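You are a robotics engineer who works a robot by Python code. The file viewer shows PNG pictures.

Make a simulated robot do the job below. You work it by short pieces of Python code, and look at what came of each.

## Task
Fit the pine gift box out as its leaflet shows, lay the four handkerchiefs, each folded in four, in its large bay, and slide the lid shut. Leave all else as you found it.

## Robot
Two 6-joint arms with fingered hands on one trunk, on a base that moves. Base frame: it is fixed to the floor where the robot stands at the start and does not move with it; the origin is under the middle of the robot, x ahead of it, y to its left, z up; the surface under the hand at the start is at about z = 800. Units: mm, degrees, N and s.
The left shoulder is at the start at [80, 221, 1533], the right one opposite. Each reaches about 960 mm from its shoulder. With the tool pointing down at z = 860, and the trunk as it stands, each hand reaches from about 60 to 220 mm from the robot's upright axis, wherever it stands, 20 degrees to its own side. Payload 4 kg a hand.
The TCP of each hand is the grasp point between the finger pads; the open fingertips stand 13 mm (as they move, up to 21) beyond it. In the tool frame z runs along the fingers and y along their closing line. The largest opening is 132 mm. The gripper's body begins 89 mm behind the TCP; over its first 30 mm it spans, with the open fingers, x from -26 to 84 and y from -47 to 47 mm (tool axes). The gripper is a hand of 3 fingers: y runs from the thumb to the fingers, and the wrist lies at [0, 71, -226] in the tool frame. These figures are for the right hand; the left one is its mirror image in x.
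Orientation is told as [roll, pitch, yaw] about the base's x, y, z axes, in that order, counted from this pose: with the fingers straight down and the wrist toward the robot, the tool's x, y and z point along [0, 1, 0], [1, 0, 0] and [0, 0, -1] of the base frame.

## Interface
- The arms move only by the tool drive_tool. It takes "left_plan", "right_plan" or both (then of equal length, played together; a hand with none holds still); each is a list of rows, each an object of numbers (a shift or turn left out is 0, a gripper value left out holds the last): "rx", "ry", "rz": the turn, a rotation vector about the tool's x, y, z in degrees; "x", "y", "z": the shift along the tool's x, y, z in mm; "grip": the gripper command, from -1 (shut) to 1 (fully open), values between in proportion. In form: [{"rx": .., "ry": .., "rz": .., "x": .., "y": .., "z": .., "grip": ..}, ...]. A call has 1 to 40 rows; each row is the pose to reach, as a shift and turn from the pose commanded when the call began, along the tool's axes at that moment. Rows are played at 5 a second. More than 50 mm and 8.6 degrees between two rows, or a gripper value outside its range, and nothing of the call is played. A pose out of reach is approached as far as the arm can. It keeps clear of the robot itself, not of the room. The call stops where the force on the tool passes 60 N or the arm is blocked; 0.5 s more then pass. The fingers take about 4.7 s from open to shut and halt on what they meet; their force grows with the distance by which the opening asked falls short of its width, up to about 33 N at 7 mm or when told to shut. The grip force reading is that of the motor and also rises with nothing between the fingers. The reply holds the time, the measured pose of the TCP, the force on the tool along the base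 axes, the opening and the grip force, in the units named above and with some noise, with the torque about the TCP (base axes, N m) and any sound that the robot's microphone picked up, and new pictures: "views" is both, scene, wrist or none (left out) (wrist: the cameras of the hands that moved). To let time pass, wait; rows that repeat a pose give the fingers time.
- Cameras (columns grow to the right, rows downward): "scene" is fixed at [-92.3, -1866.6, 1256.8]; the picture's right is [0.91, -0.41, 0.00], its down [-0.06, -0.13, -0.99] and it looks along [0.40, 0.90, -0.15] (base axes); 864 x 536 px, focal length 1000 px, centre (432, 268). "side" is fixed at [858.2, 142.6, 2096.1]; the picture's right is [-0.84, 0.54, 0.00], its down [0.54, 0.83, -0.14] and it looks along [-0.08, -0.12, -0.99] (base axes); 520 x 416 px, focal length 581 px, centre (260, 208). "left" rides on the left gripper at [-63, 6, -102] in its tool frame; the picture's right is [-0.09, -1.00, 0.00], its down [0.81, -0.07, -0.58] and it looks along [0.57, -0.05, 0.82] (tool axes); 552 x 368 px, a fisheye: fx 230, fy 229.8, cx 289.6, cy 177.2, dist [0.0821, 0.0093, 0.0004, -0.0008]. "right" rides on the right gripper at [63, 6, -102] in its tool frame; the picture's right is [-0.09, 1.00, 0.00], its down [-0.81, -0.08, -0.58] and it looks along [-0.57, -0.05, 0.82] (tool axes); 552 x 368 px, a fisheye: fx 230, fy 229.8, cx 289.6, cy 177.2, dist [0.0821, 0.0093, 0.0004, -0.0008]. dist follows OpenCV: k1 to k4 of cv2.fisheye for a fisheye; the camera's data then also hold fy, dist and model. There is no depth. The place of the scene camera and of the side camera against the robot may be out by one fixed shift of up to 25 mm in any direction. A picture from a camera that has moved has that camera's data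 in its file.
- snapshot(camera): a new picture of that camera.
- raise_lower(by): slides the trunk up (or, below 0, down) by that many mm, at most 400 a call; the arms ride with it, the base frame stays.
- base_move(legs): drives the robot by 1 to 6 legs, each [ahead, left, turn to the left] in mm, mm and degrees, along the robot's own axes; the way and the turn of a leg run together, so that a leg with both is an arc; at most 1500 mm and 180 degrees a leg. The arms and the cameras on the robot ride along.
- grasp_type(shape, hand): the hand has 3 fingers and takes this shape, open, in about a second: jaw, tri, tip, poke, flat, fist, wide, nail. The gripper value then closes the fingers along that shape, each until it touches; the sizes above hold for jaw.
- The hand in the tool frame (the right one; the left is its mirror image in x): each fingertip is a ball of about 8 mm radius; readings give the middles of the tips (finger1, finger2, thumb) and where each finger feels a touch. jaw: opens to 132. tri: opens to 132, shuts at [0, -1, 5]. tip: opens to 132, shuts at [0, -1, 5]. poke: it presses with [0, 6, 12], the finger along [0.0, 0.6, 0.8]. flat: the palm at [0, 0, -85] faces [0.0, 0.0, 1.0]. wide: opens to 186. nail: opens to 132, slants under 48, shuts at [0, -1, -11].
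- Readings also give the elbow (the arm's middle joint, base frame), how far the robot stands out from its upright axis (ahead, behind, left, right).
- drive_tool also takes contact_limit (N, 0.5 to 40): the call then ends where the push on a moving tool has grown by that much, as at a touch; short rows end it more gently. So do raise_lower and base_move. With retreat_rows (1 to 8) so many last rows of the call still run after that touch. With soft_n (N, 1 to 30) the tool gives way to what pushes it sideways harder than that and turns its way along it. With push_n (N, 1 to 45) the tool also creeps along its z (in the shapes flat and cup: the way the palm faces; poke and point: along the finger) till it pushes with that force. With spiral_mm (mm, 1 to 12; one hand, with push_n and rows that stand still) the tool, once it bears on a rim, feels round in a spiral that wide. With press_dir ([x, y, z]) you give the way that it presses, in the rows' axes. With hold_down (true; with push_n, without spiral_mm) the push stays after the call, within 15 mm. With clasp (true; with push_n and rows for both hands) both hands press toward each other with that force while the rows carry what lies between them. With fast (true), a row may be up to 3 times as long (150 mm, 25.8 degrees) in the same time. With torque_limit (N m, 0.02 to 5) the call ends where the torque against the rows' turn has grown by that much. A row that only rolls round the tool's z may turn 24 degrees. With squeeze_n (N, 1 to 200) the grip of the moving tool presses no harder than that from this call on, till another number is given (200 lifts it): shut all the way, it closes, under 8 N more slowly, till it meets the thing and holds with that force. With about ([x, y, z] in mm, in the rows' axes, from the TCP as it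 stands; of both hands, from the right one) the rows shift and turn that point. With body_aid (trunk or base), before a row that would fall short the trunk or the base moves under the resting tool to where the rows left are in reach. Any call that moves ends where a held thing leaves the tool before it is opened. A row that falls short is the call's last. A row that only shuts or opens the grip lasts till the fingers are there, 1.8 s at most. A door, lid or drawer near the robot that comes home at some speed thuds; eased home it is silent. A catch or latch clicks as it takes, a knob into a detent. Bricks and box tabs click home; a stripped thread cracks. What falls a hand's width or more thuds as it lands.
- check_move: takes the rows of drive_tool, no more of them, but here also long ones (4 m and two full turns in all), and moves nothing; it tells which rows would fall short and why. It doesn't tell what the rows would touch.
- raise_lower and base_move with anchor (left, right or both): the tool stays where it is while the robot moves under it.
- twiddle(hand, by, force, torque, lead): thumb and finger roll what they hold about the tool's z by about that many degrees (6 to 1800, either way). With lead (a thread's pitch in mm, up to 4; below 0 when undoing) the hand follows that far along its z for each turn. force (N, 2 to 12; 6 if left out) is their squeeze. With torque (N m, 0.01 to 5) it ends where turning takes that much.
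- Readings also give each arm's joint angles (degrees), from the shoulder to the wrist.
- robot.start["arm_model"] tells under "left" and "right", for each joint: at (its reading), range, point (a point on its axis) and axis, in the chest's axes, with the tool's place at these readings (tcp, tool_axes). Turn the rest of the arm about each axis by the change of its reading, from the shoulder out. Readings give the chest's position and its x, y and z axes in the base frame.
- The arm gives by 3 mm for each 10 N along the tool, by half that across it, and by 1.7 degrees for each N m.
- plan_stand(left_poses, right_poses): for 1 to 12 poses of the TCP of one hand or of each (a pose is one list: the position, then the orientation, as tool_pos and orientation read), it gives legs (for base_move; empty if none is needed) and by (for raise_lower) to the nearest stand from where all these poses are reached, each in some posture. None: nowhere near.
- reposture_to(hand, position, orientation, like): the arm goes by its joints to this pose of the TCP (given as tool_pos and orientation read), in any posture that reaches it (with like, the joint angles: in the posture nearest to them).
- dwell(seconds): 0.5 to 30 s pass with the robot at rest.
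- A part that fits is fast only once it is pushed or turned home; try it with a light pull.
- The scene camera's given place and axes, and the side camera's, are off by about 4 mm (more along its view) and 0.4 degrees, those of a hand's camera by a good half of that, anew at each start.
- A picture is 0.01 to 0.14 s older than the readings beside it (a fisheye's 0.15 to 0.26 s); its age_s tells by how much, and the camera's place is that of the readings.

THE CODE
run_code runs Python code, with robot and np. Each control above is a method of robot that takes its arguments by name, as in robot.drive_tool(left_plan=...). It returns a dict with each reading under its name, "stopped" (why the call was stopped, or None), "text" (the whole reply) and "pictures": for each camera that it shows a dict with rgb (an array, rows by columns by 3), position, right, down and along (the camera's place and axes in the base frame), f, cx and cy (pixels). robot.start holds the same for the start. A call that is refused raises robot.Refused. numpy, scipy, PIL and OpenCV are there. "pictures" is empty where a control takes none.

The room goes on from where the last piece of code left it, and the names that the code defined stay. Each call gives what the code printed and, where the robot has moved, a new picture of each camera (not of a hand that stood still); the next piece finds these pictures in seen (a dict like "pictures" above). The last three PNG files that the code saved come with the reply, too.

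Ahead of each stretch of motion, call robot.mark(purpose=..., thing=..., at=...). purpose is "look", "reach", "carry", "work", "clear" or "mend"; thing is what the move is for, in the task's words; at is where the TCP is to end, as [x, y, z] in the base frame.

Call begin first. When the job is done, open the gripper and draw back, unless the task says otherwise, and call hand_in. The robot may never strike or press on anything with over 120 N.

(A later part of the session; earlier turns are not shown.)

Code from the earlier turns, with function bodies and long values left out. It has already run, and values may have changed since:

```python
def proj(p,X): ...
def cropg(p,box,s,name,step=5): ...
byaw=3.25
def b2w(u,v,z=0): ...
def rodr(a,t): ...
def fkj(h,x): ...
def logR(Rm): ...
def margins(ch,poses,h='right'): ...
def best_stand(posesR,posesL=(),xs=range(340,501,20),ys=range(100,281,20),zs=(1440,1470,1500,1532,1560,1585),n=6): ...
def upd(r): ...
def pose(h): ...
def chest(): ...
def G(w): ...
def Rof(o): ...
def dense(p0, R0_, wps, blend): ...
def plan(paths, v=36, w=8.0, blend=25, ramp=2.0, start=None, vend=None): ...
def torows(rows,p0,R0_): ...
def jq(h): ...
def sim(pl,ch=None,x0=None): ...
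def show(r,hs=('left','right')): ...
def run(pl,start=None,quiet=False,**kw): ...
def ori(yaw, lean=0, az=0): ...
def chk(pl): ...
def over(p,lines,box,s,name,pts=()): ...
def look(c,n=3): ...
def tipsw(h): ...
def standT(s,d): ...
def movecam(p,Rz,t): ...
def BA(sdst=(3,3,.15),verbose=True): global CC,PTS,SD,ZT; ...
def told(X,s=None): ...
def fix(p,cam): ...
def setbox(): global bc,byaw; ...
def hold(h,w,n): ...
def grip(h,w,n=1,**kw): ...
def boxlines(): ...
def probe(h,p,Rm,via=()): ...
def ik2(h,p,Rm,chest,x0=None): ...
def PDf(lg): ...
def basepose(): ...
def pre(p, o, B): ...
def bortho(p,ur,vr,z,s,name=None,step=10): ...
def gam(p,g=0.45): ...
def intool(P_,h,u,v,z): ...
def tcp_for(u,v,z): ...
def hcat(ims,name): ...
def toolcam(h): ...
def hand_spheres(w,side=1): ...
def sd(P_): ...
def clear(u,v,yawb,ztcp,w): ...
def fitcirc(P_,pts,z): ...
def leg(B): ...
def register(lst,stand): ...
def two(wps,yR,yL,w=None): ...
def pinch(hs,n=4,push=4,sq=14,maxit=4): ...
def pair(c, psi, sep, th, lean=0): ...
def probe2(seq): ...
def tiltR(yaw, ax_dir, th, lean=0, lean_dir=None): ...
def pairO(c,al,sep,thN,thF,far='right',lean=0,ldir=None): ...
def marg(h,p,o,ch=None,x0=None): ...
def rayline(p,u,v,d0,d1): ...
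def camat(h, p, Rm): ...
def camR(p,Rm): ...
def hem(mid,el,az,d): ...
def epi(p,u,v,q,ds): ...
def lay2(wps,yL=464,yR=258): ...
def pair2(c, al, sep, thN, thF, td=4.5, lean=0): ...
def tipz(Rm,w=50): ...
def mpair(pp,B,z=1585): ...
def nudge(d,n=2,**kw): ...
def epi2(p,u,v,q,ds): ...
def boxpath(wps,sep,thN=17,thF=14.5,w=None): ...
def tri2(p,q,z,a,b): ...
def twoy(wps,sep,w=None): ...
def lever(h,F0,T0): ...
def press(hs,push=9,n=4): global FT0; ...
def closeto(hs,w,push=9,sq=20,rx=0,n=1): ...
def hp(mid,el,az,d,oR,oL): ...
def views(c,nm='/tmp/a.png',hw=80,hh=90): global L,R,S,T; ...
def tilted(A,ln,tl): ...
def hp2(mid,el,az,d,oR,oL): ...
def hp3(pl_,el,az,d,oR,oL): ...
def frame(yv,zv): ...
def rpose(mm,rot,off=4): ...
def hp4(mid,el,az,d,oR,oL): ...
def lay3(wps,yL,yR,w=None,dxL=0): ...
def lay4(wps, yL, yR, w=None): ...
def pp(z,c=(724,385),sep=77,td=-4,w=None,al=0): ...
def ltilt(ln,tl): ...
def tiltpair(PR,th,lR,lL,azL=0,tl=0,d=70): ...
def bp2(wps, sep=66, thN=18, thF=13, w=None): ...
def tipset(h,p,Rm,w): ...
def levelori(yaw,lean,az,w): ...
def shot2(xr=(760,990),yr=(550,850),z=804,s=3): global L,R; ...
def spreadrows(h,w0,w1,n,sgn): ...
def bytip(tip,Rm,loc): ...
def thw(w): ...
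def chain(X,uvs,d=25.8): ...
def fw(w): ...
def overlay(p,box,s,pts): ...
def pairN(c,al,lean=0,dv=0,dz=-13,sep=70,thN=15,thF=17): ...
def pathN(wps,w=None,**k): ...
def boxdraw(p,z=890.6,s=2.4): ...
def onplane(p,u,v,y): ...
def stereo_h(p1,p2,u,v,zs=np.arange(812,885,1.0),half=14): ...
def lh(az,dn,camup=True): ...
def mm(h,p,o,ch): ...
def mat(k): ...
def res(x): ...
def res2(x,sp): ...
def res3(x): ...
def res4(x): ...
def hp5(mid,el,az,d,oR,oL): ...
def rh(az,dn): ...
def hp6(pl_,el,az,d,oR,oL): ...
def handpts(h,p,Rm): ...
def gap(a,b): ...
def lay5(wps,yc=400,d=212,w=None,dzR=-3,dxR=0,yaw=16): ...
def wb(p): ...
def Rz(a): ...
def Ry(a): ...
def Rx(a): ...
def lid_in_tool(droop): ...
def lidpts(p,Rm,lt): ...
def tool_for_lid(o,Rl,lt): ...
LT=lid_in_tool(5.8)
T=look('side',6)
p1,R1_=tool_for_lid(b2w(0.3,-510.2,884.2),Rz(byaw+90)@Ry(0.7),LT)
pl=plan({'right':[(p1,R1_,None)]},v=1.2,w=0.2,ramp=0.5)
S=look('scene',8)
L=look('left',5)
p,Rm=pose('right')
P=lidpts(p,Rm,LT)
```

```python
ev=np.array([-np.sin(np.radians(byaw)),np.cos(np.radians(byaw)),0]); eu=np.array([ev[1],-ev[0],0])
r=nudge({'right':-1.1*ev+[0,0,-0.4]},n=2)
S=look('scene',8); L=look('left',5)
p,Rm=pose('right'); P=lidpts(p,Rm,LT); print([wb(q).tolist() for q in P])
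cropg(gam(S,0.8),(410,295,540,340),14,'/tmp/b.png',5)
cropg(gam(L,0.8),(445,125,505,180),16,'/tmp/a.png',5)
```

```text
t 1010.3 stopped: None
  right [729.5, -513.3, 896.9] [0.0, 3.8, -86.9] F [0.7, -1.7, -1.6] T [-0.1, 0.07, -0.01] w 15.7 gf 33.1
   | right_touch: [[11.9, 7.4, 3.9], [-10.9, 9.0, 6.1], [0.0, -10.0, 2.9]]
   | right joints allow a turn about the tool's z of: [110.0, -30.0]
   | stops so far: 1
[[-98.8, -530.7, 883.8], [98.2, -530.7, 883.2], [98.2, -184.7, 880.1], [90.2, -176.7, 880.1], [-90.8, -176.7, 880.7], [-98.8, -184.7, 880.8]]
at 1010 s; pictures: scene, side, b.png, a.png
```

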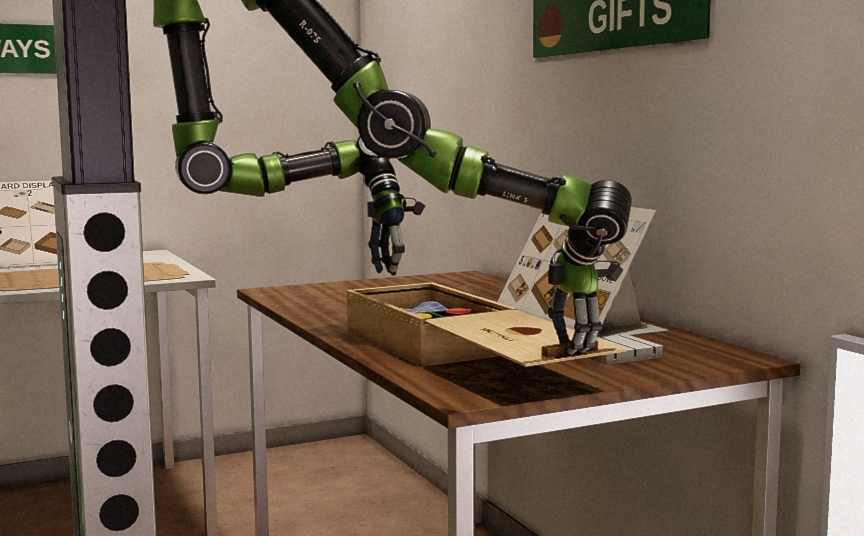

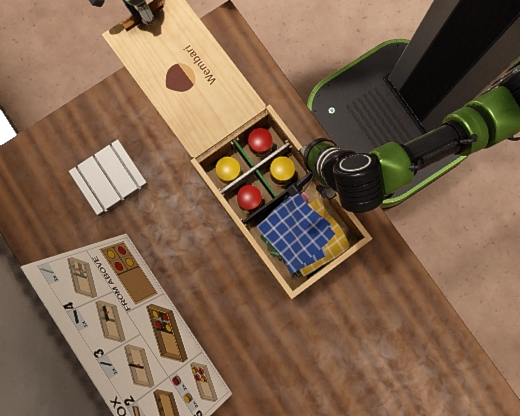

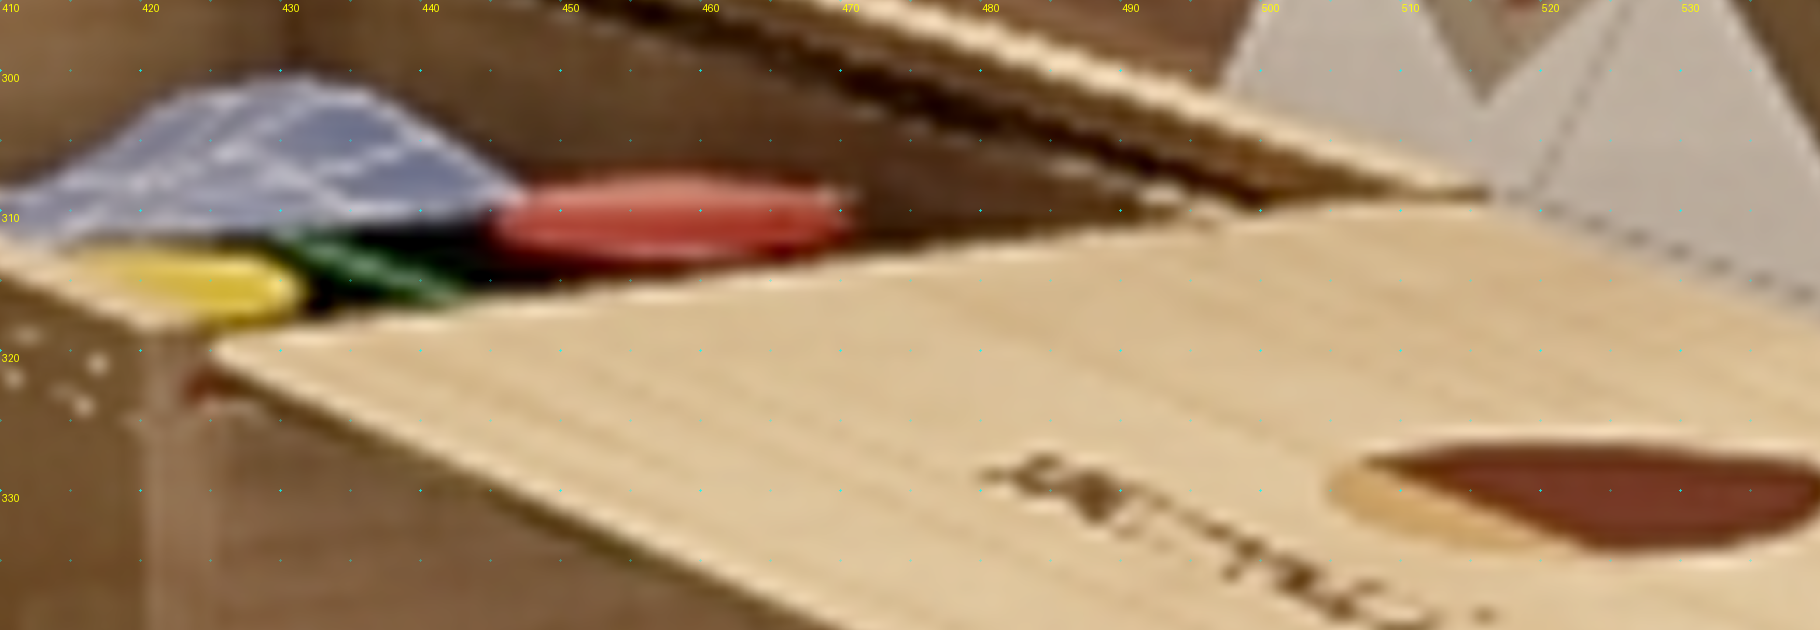

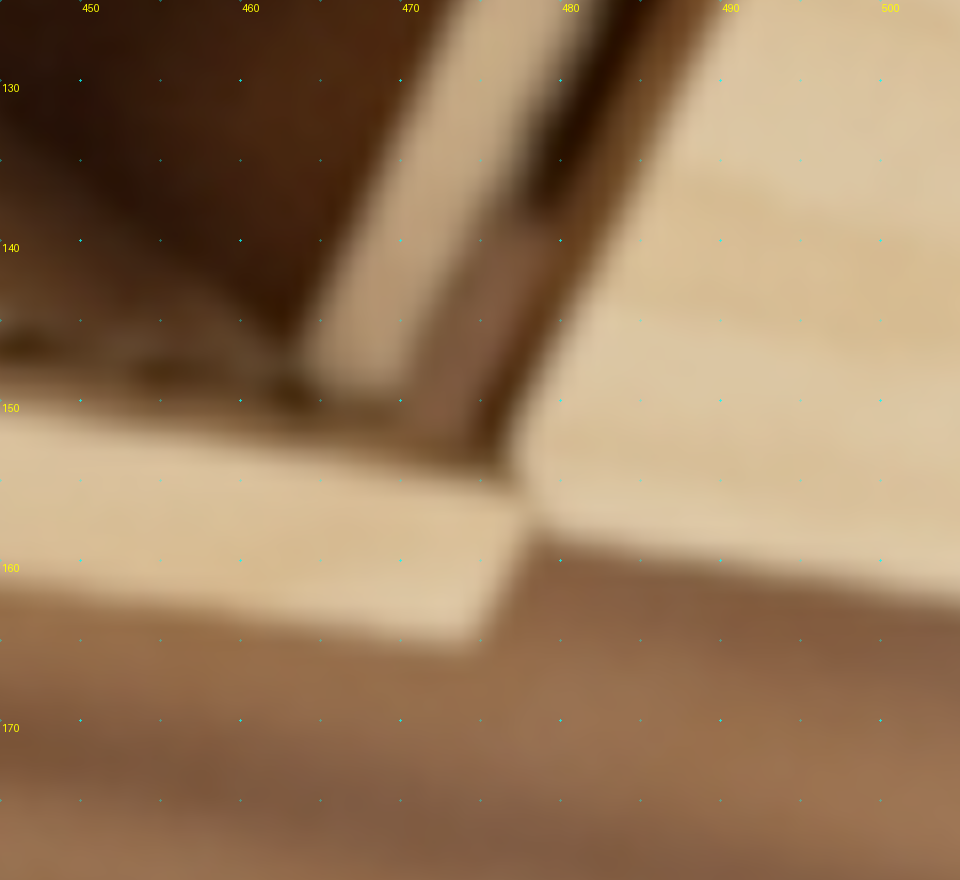

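```python
r=nudge({'right':-1.2*ev+0.3*eu},n=2)
S=look('scene',8); L=look('left',5)
p,Rm=pose('right'); P=lidpts(p,Rm,LT); print([wb(q).tolist() for q in P])
cropg(gam(S,0.8),(410,295,540,340),14,'/tmp/b.png',5)
cropg(gam(L,0.8),(445,125,505,180),16,'/tmp/a.png',5)
```

```text
t 1010.8 stopped: None
  right [729.8, -513.8, 896.8] [0.0, 3.7, -86.9] F [0.4, -0.5, -1.9] T [-0.17, 0.05, 0.01] w 15.7 gf 33.2
   | right_touch: [[11.4, 7.4, 4.5], [-11.4, 9.5, 7.4], [0.9, -9.5, 3.4]]
   | right joints allow a turn about the tool's z of: [110.0, -30.0]
   | stops so far: 1
[[-98.5, -531.3, 883.7], [98.5, -531.2, 883.1], [98.5, -185.3, 879.5], [90.5, -177.3, 879.4], [-90.5, -177.3, 880.0], [-98.5, -185.3, 880.1]]
at 1011 s; pictures: scene, side, b.png, a.png
```

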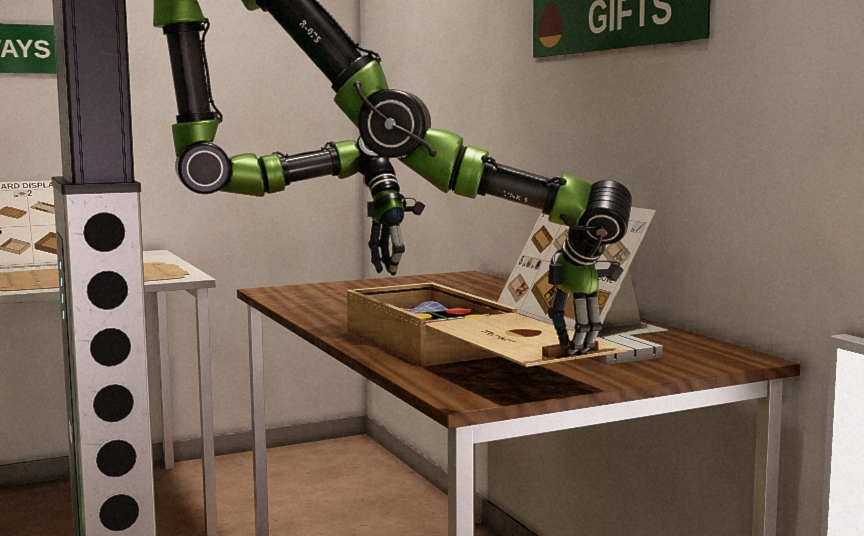

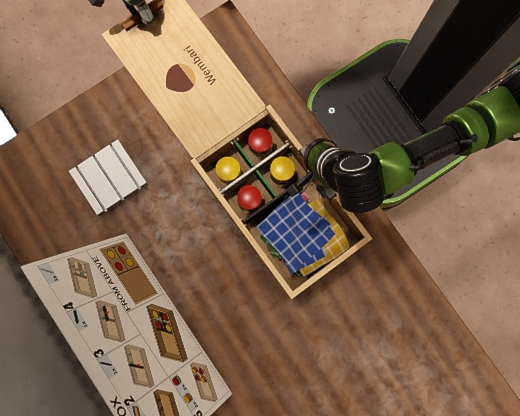

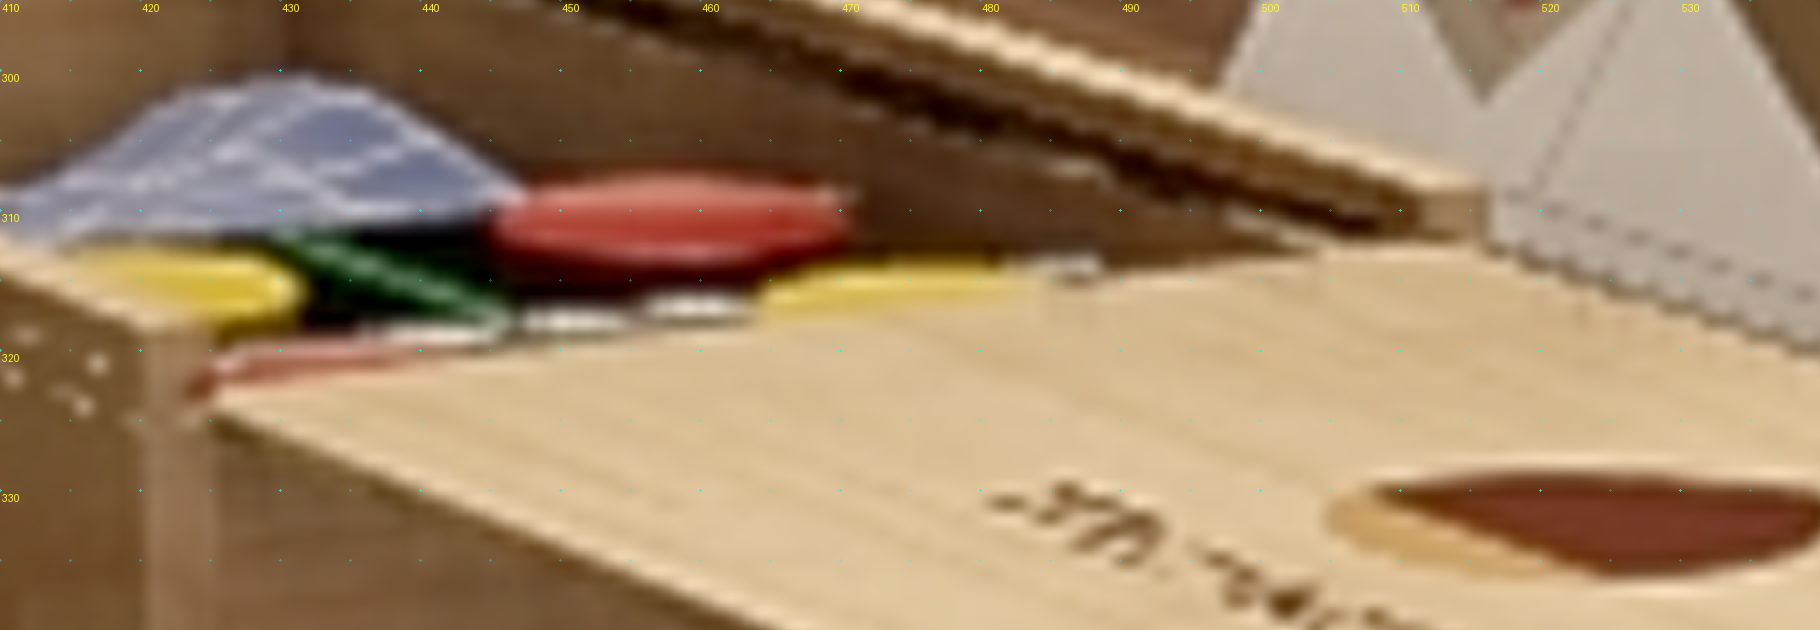

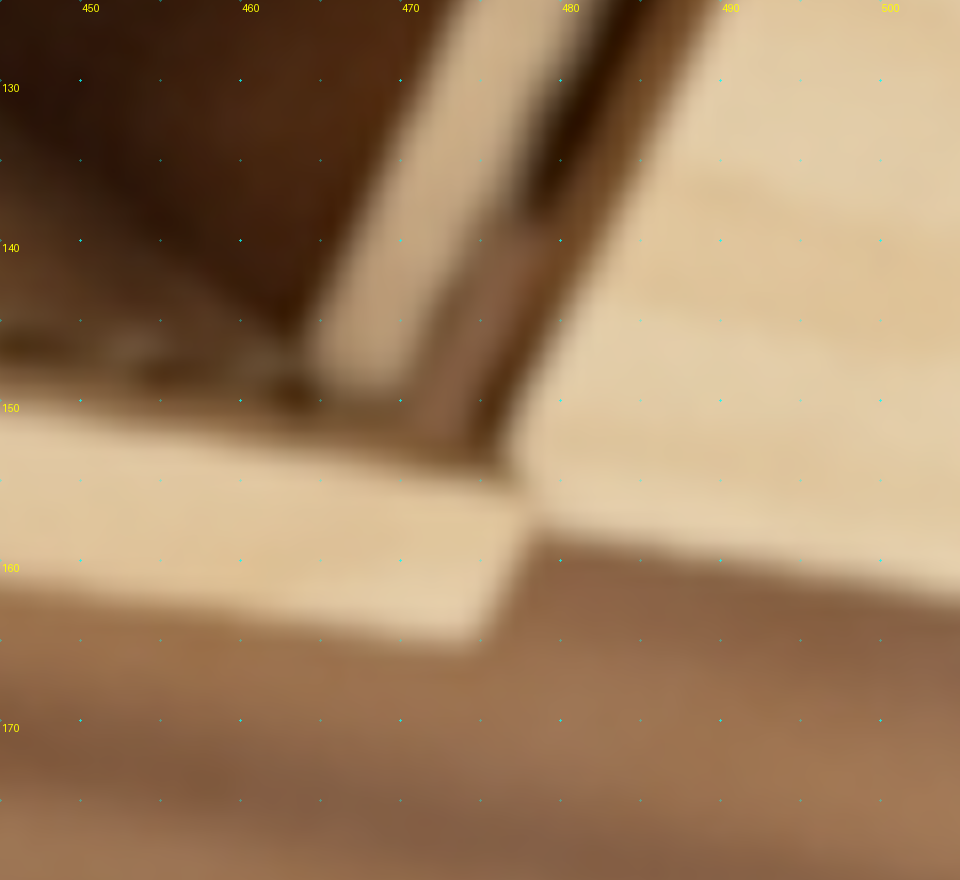

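```python
r=upd(robot.dwell(seconds=0.5)); show(r,['right'])
S=look('scene',8); L=look('left',5)
cropg(gam(S,0.8),(410,295,540,340),14,'/tmp/b.png',5)
cropg(gam(L,0.8),(445,125,505,180),16,'/tmp/a.png',5)
```

```text
t 1011.3 stopped: None
  right [730.2, -514.3, 896.9] [0.0, 3.6, -86.9] F [0.7, -1.0, -2.0] T [-0.07, 0.1, 0.03] w 15.7 gf 33.5
   | left_mean force: [0.1, 0.03, 0.52]
   | right_mean force: [0.57, -0.61, -1.83]
   | right_touch: [[12.5, 7.7, 5.2], [-11.6, 9.2, 5.9], [0.1, -9.9, 3.0]]
   | stops so far: 1
at 1011 s; pictures: scene, side, b.png, a.png
```

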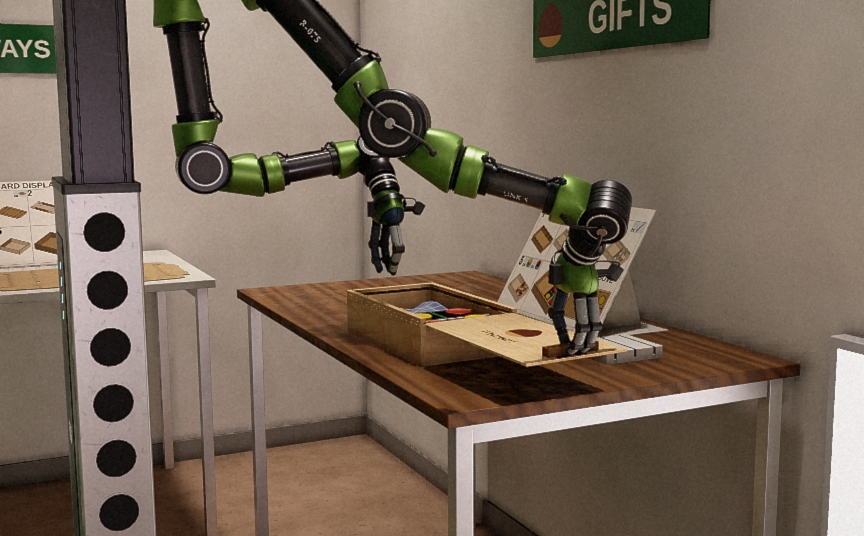

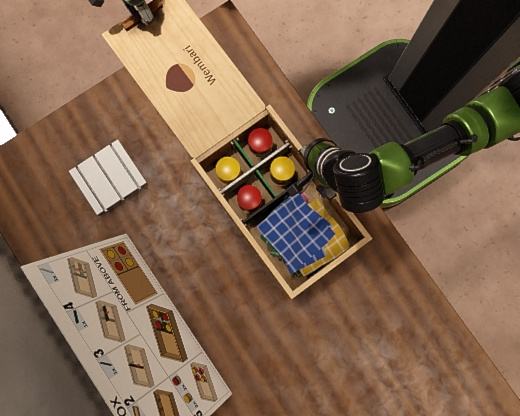

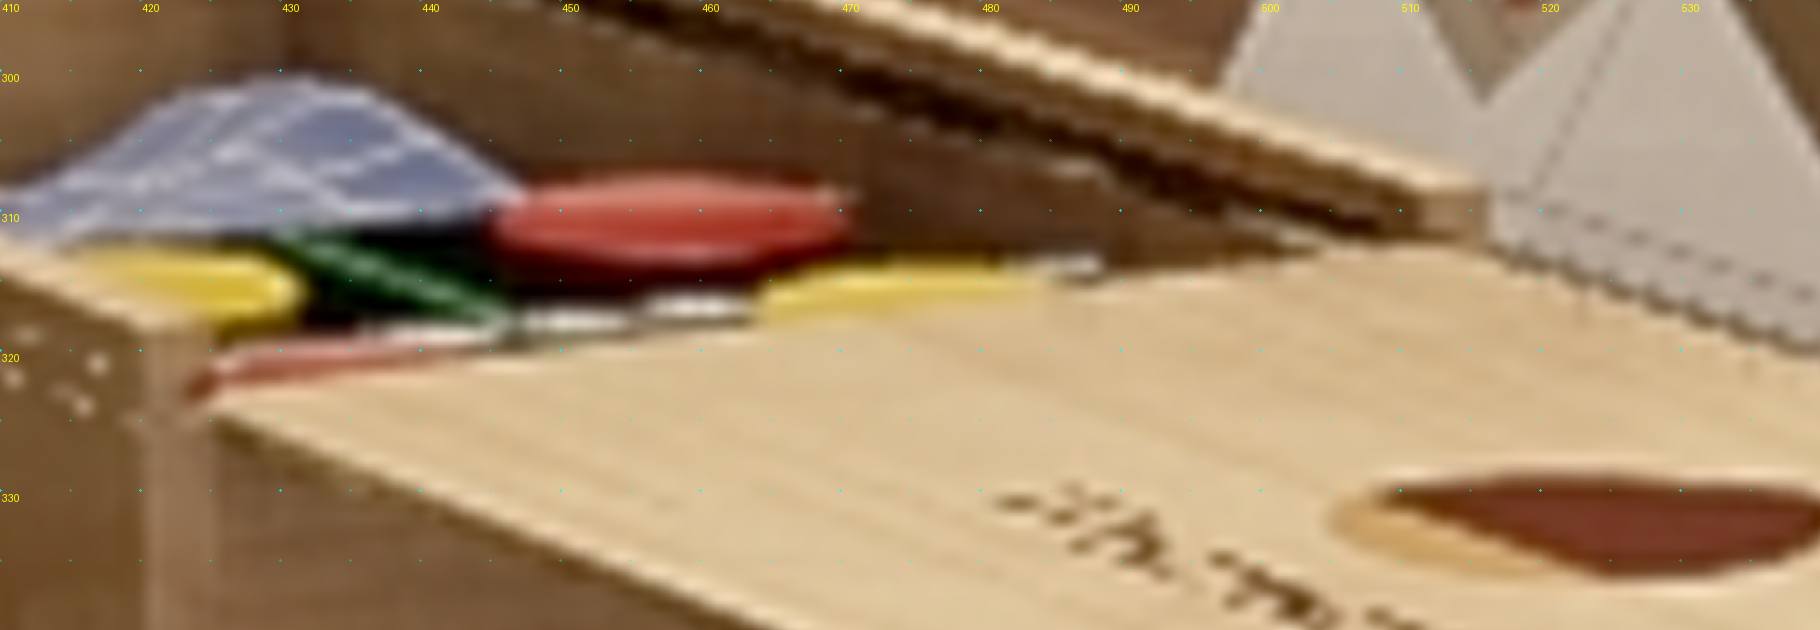

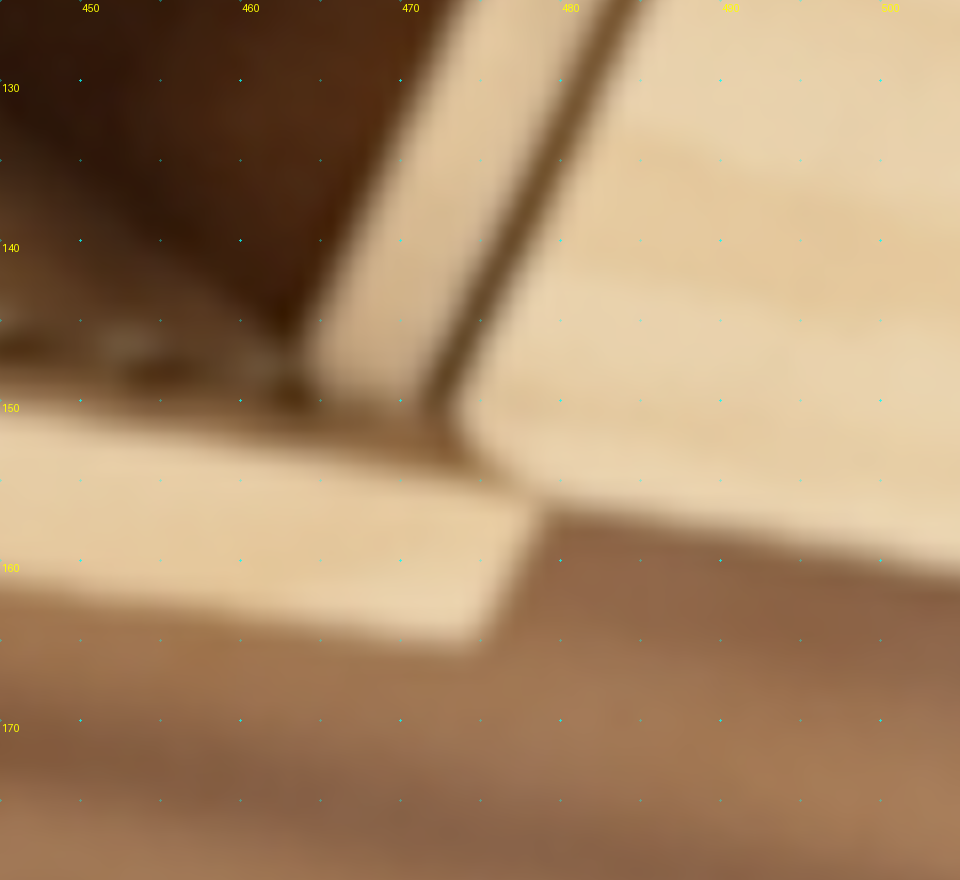

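```python
p,Rm=pose('right')
r=upd(robot.drive_tool(right_plan=[{'rx':0.1,'z':-0.5},{'rx':0.2,'z':-1.0},{'rx':0.2,'z':-1.0}])); show(r,['right'])
p,Rm=pose('right'); print([wb(q).tolist() for q in lidpts(p,Rm,LT)])
S=look('scene',8); L=look('left',5)
cropg(gam(S,0.8),(410,295,540,340),14,'/tmp/b.png',5)
cropg(gam(L,0.8),(445,125,505,180),16,'/tmp/a.png',5)
```

```text
t 1011.9 stopped: None
  right [730.6, -514.7, 898.0] [0.0, 3.5, -86.9] F [0.7, -1.6, -2.1] T [-0.24, 0.06, 0.0] w 15.7 gf 32.9
   | right_touch: [[11.3, 8.4, 4.2], [-10.9, 8.8, 7.4], [0.0, -10.1, 2.5]]
   | right joints allow a turn about the tool's z of: [110.0, -30.0]
   | stops so far: 1
[[-97.7, -532.2, 885.0], [99.3, -532.2, 884.4], [99.2, -186.3, 879.5], [91.2, -178.3, 879.4], [-89.8, -178.3, 880.0], [-97.8, -186.3, 880.2]]
at 1012 s; pictures: scene, side, b.png, a.png
```

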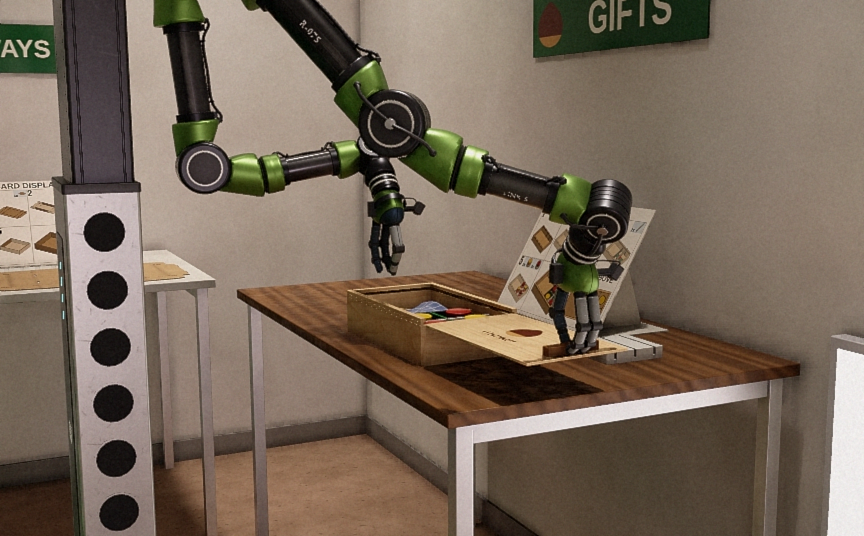

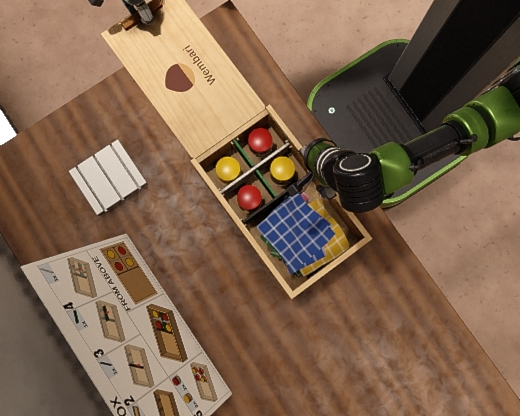

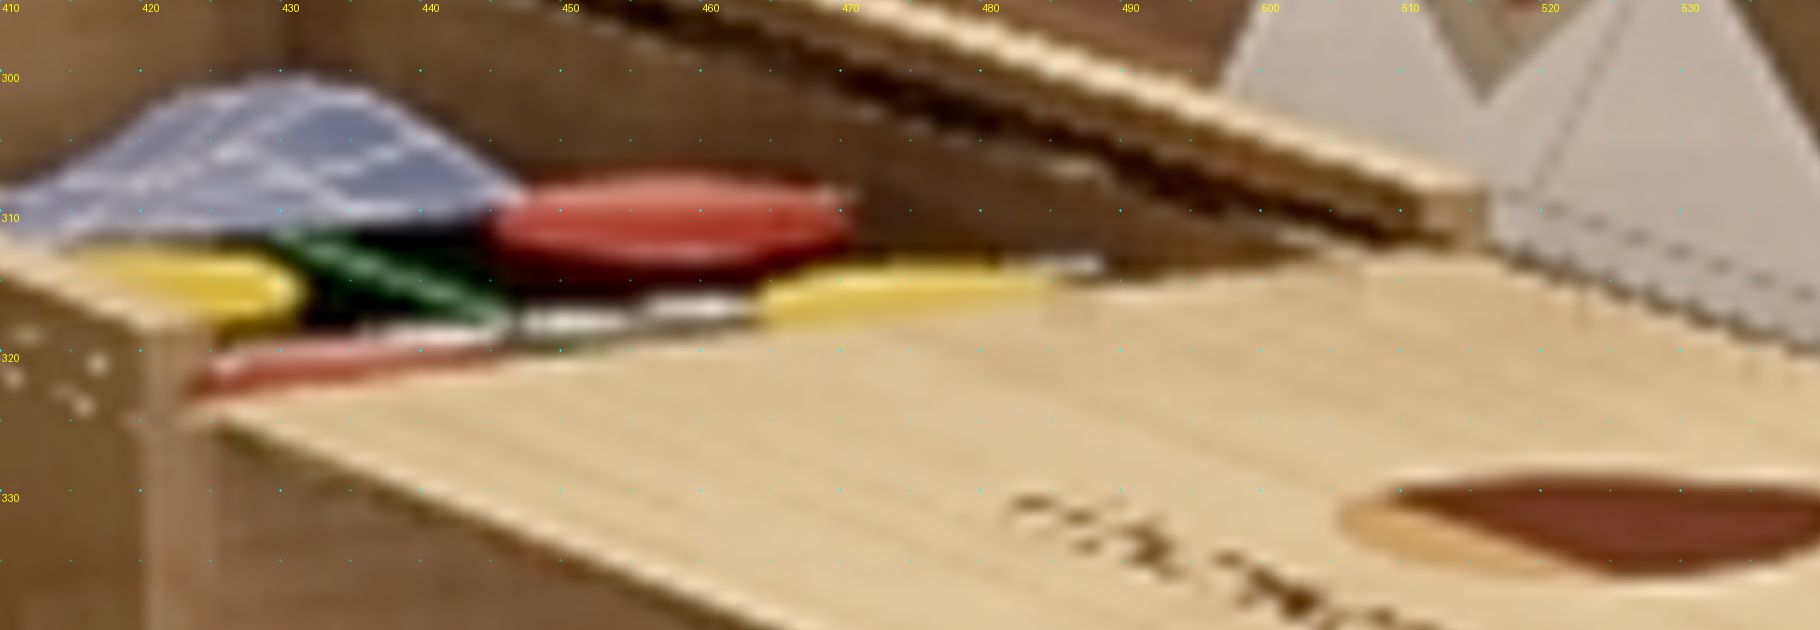

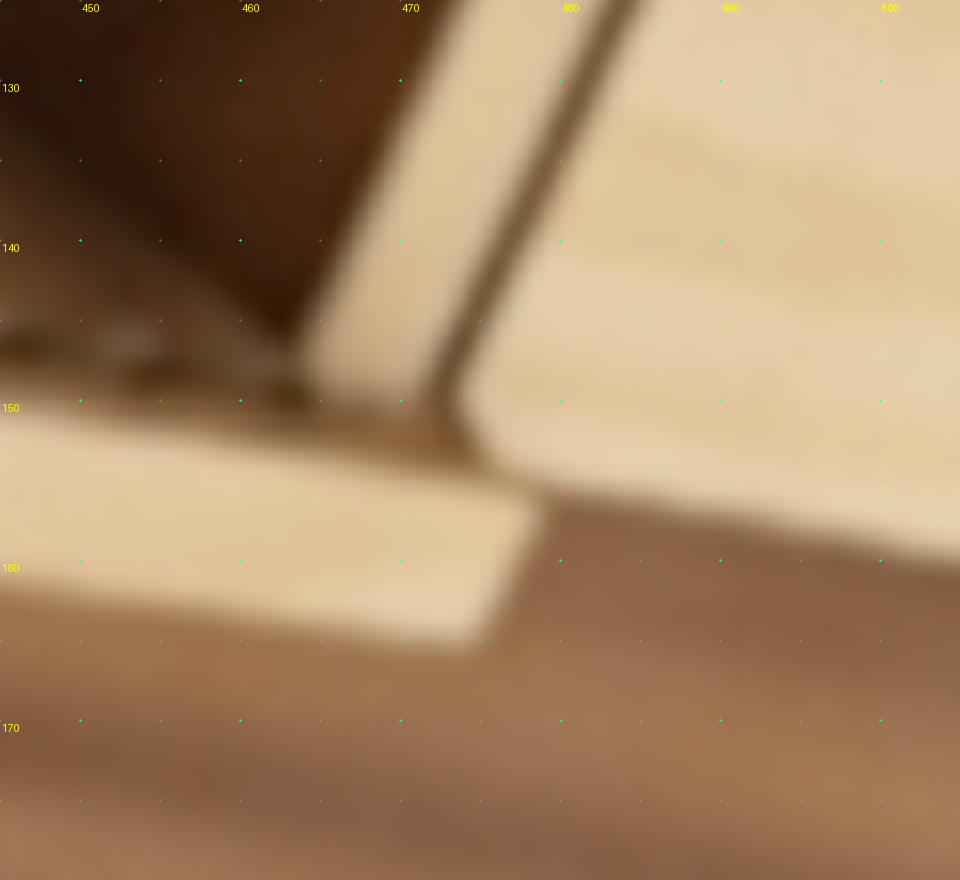

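```python
r=upd(robot.drive_tool(right_plan=[{'rx':0.3,'x':-0.3},{'rx':0.55,'x':-0.6},{'rx':0.55,'x':-0.6},{'rx':0.55,'x':-0.6}])); show(r,['right'])
p,Rm=pose('right'); print([wb(q).tolist() for q in lidpts(p,Rm,LT)])
S=look('scene',8); L=look('left',5); T=look('side',6)
cropg(gam(S,0.8),(410,295,540,340),14,'/tmp/b.png',5)
hcat([bortho(gam(T,0.8),(-120,120),(-240,-140),884,4,None,10),cropg(gam(L,0.8),(445,125,505,180),16,None,5)],'/tmp/a.png')
```

```text
t 1012.8 stopped: None
  right [730.3, -514.6, 898.0] [0.0, 4.3, -86.9] F [0.3, -0.8, -1.7] T [-0.15, 0.03, 0.01] w 15.7 gf 33.0
   | left_mean force: [0.11, 0.04, 0.55]
   | right_mean force: [0.22, -0.66, -1.75]
   | right_touch: [[12.1, 7.7, 4.4], [-10.5, 9.5, 6.2], [0.3, -10.4, 3.3]]
   | right joints allow a turn about the tool's z of: [110.0, -30.0]
   | stops so far: 1
[[-98.0, -532.0, 884.7], [99.0, -531.9, 884.1], [98.9, -185.9, 884.1], [90.9, -177.9, 884.1], [-90.1, -177.9, 884.7], [-98.1, -186.0, 884.7]]
at 1013 s; pictures: scene, side, b.png, a.png
```

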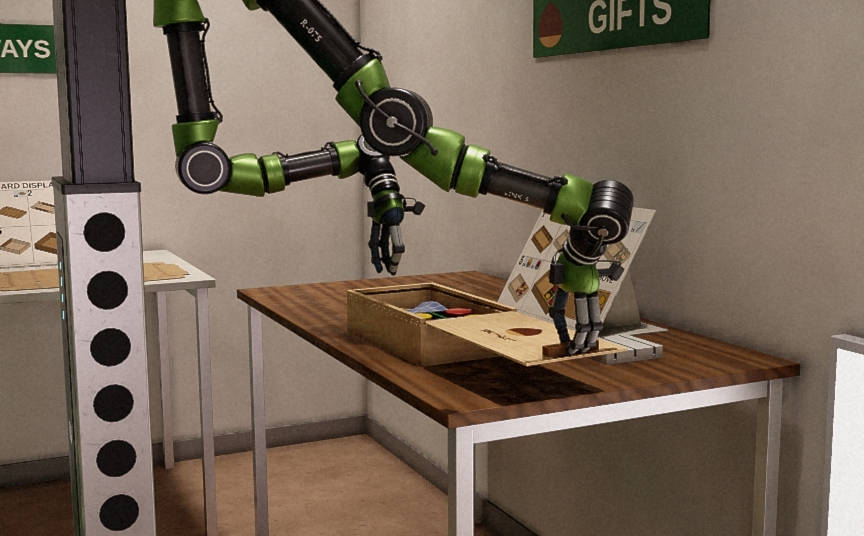

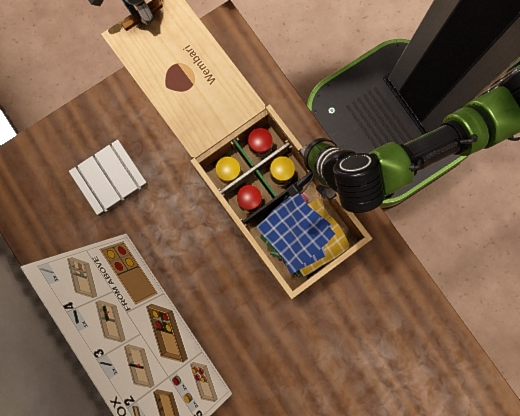

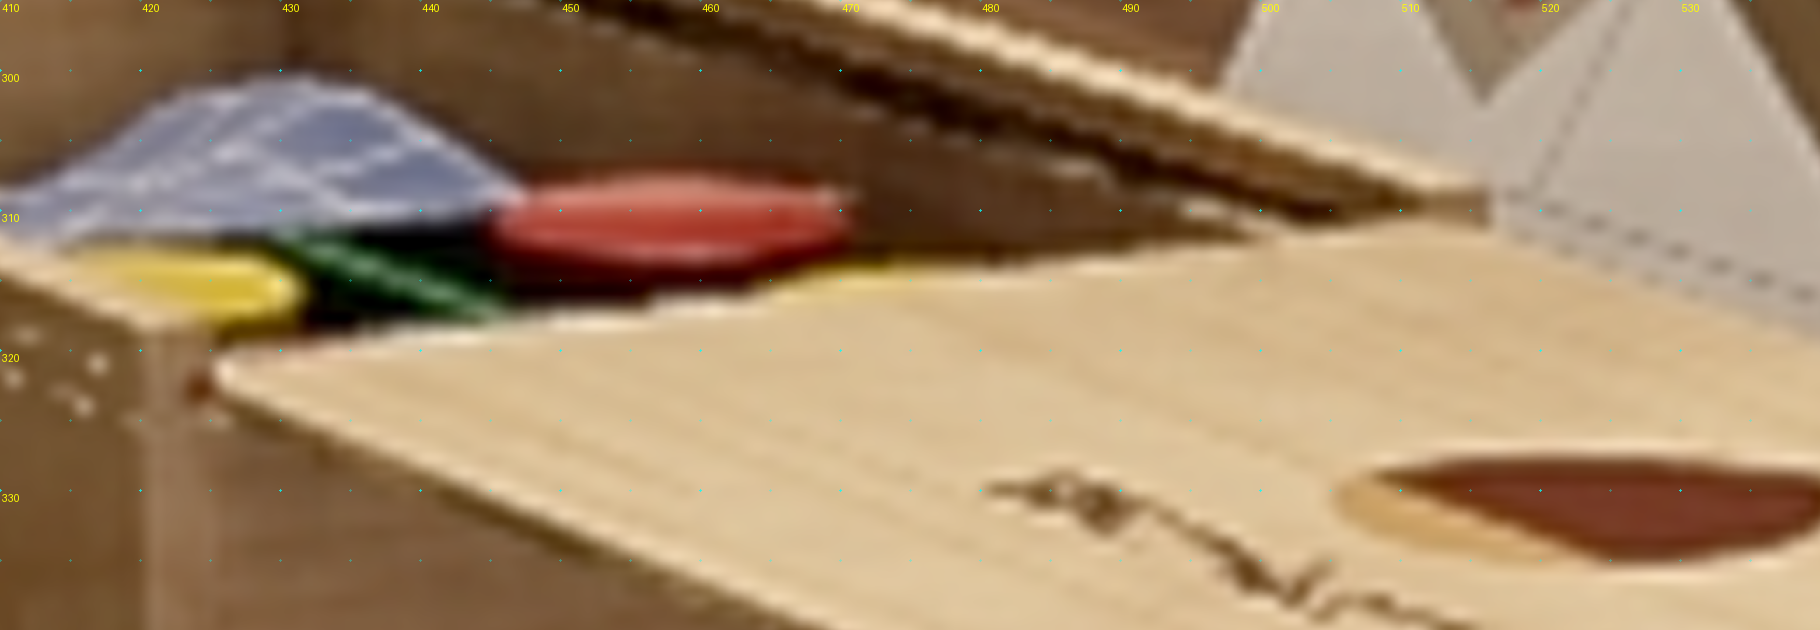

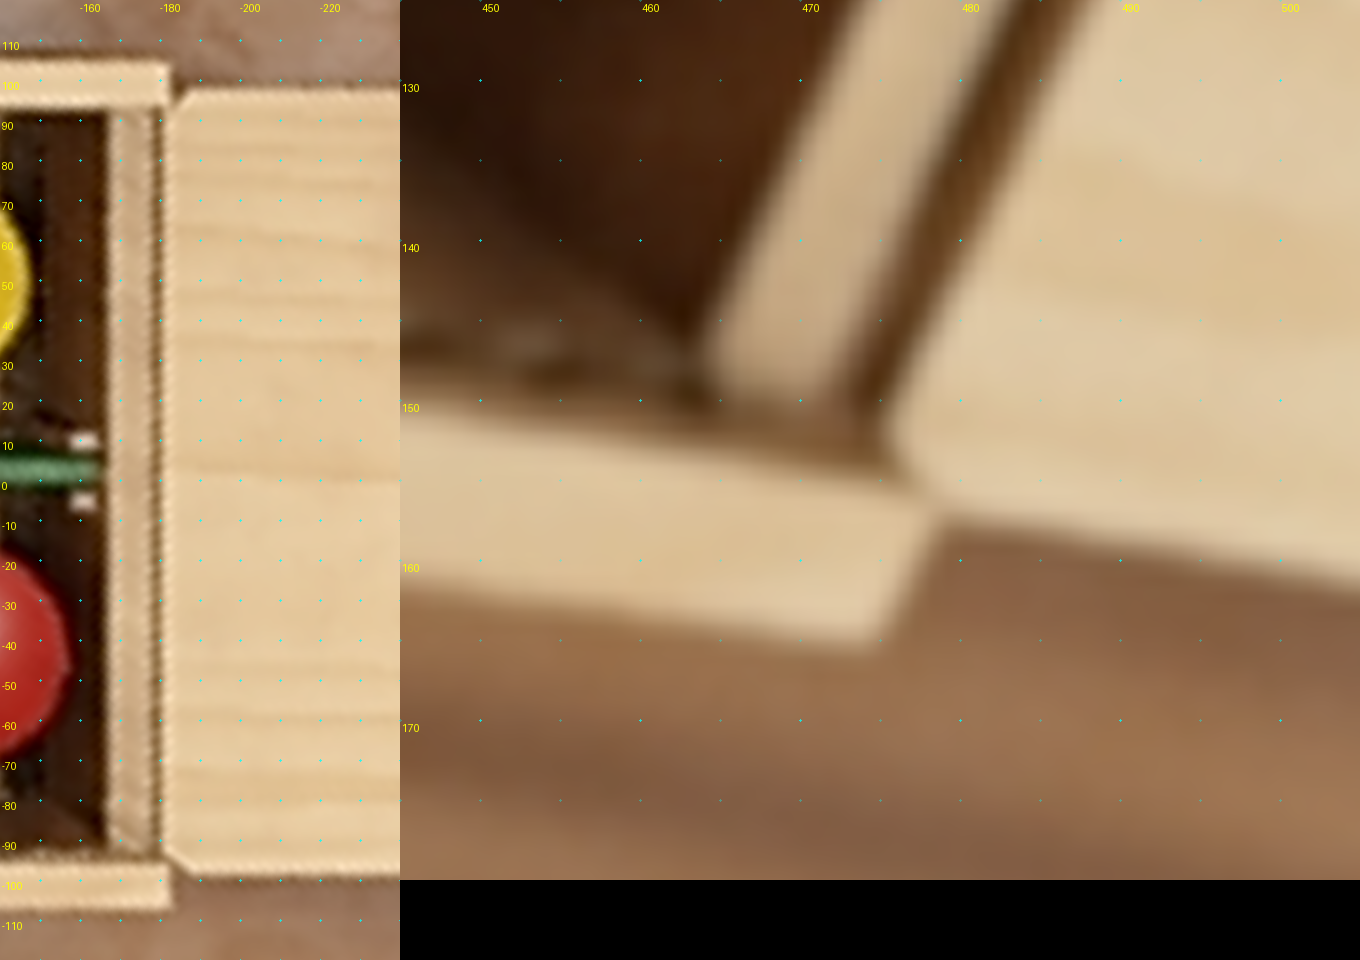

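```python
r=nudge({'right':15*ev+[0,0,-0.3]},n=7,contact_limit=3)
p,Rm=pose('right'); print([wb(q).tolist() for q in lidpts(p,Rm,LT)])
S=look('scene',8); L=look('left',5); T=look('side',6)
cropg(gam(S,0.8),(410,295,540,340),14,'/tmp/b.png',5)
hcat([bortho(gam(T,0.8),(-120,120),(-240,-140),884,4,None,10),cropg(gam(L,0.8),(445,125,505,180),16,None,5)],'/tmp/a.png')
```

```text
t 1014.4 stopped: stopped in row 5 (right hand): the force on the tool changed by as much as was asked; the commanded pose now lies on the row's line, as far along as the tool got
  right [729.1, -509.3, 898.1] [0.0, 4.2, -86.8] F [1.3, -2.4, -1.9] T [-0.17, 0.16, 0.07] w 15.7 gf 33.3
   | right_touch: [[12.2, 8.6, 4.6], [-10.7, 8.6, 7.0], [0.1, -10.3, 2.8]]
   | right joints allow a turn about the tool's z of: [110.0, -30.0]
   | stops so far: 1
   | stopped in row 5 (right hand): the force on the tool changed by as much as was asked; the commanded pose now lies on the row's line, as far along as the tool got
[[-98.9, -526.8, 884.9], [98.1, -526.4, 884.2], [97.4, -180.4, 883.6], [89.4, -172.4, 883.6], [-91.6, -172.8, 884.2], [-99.6, -180.8, 884.3]]
at 1014 s; pictures: scene, right, side, b.png, a.png
```

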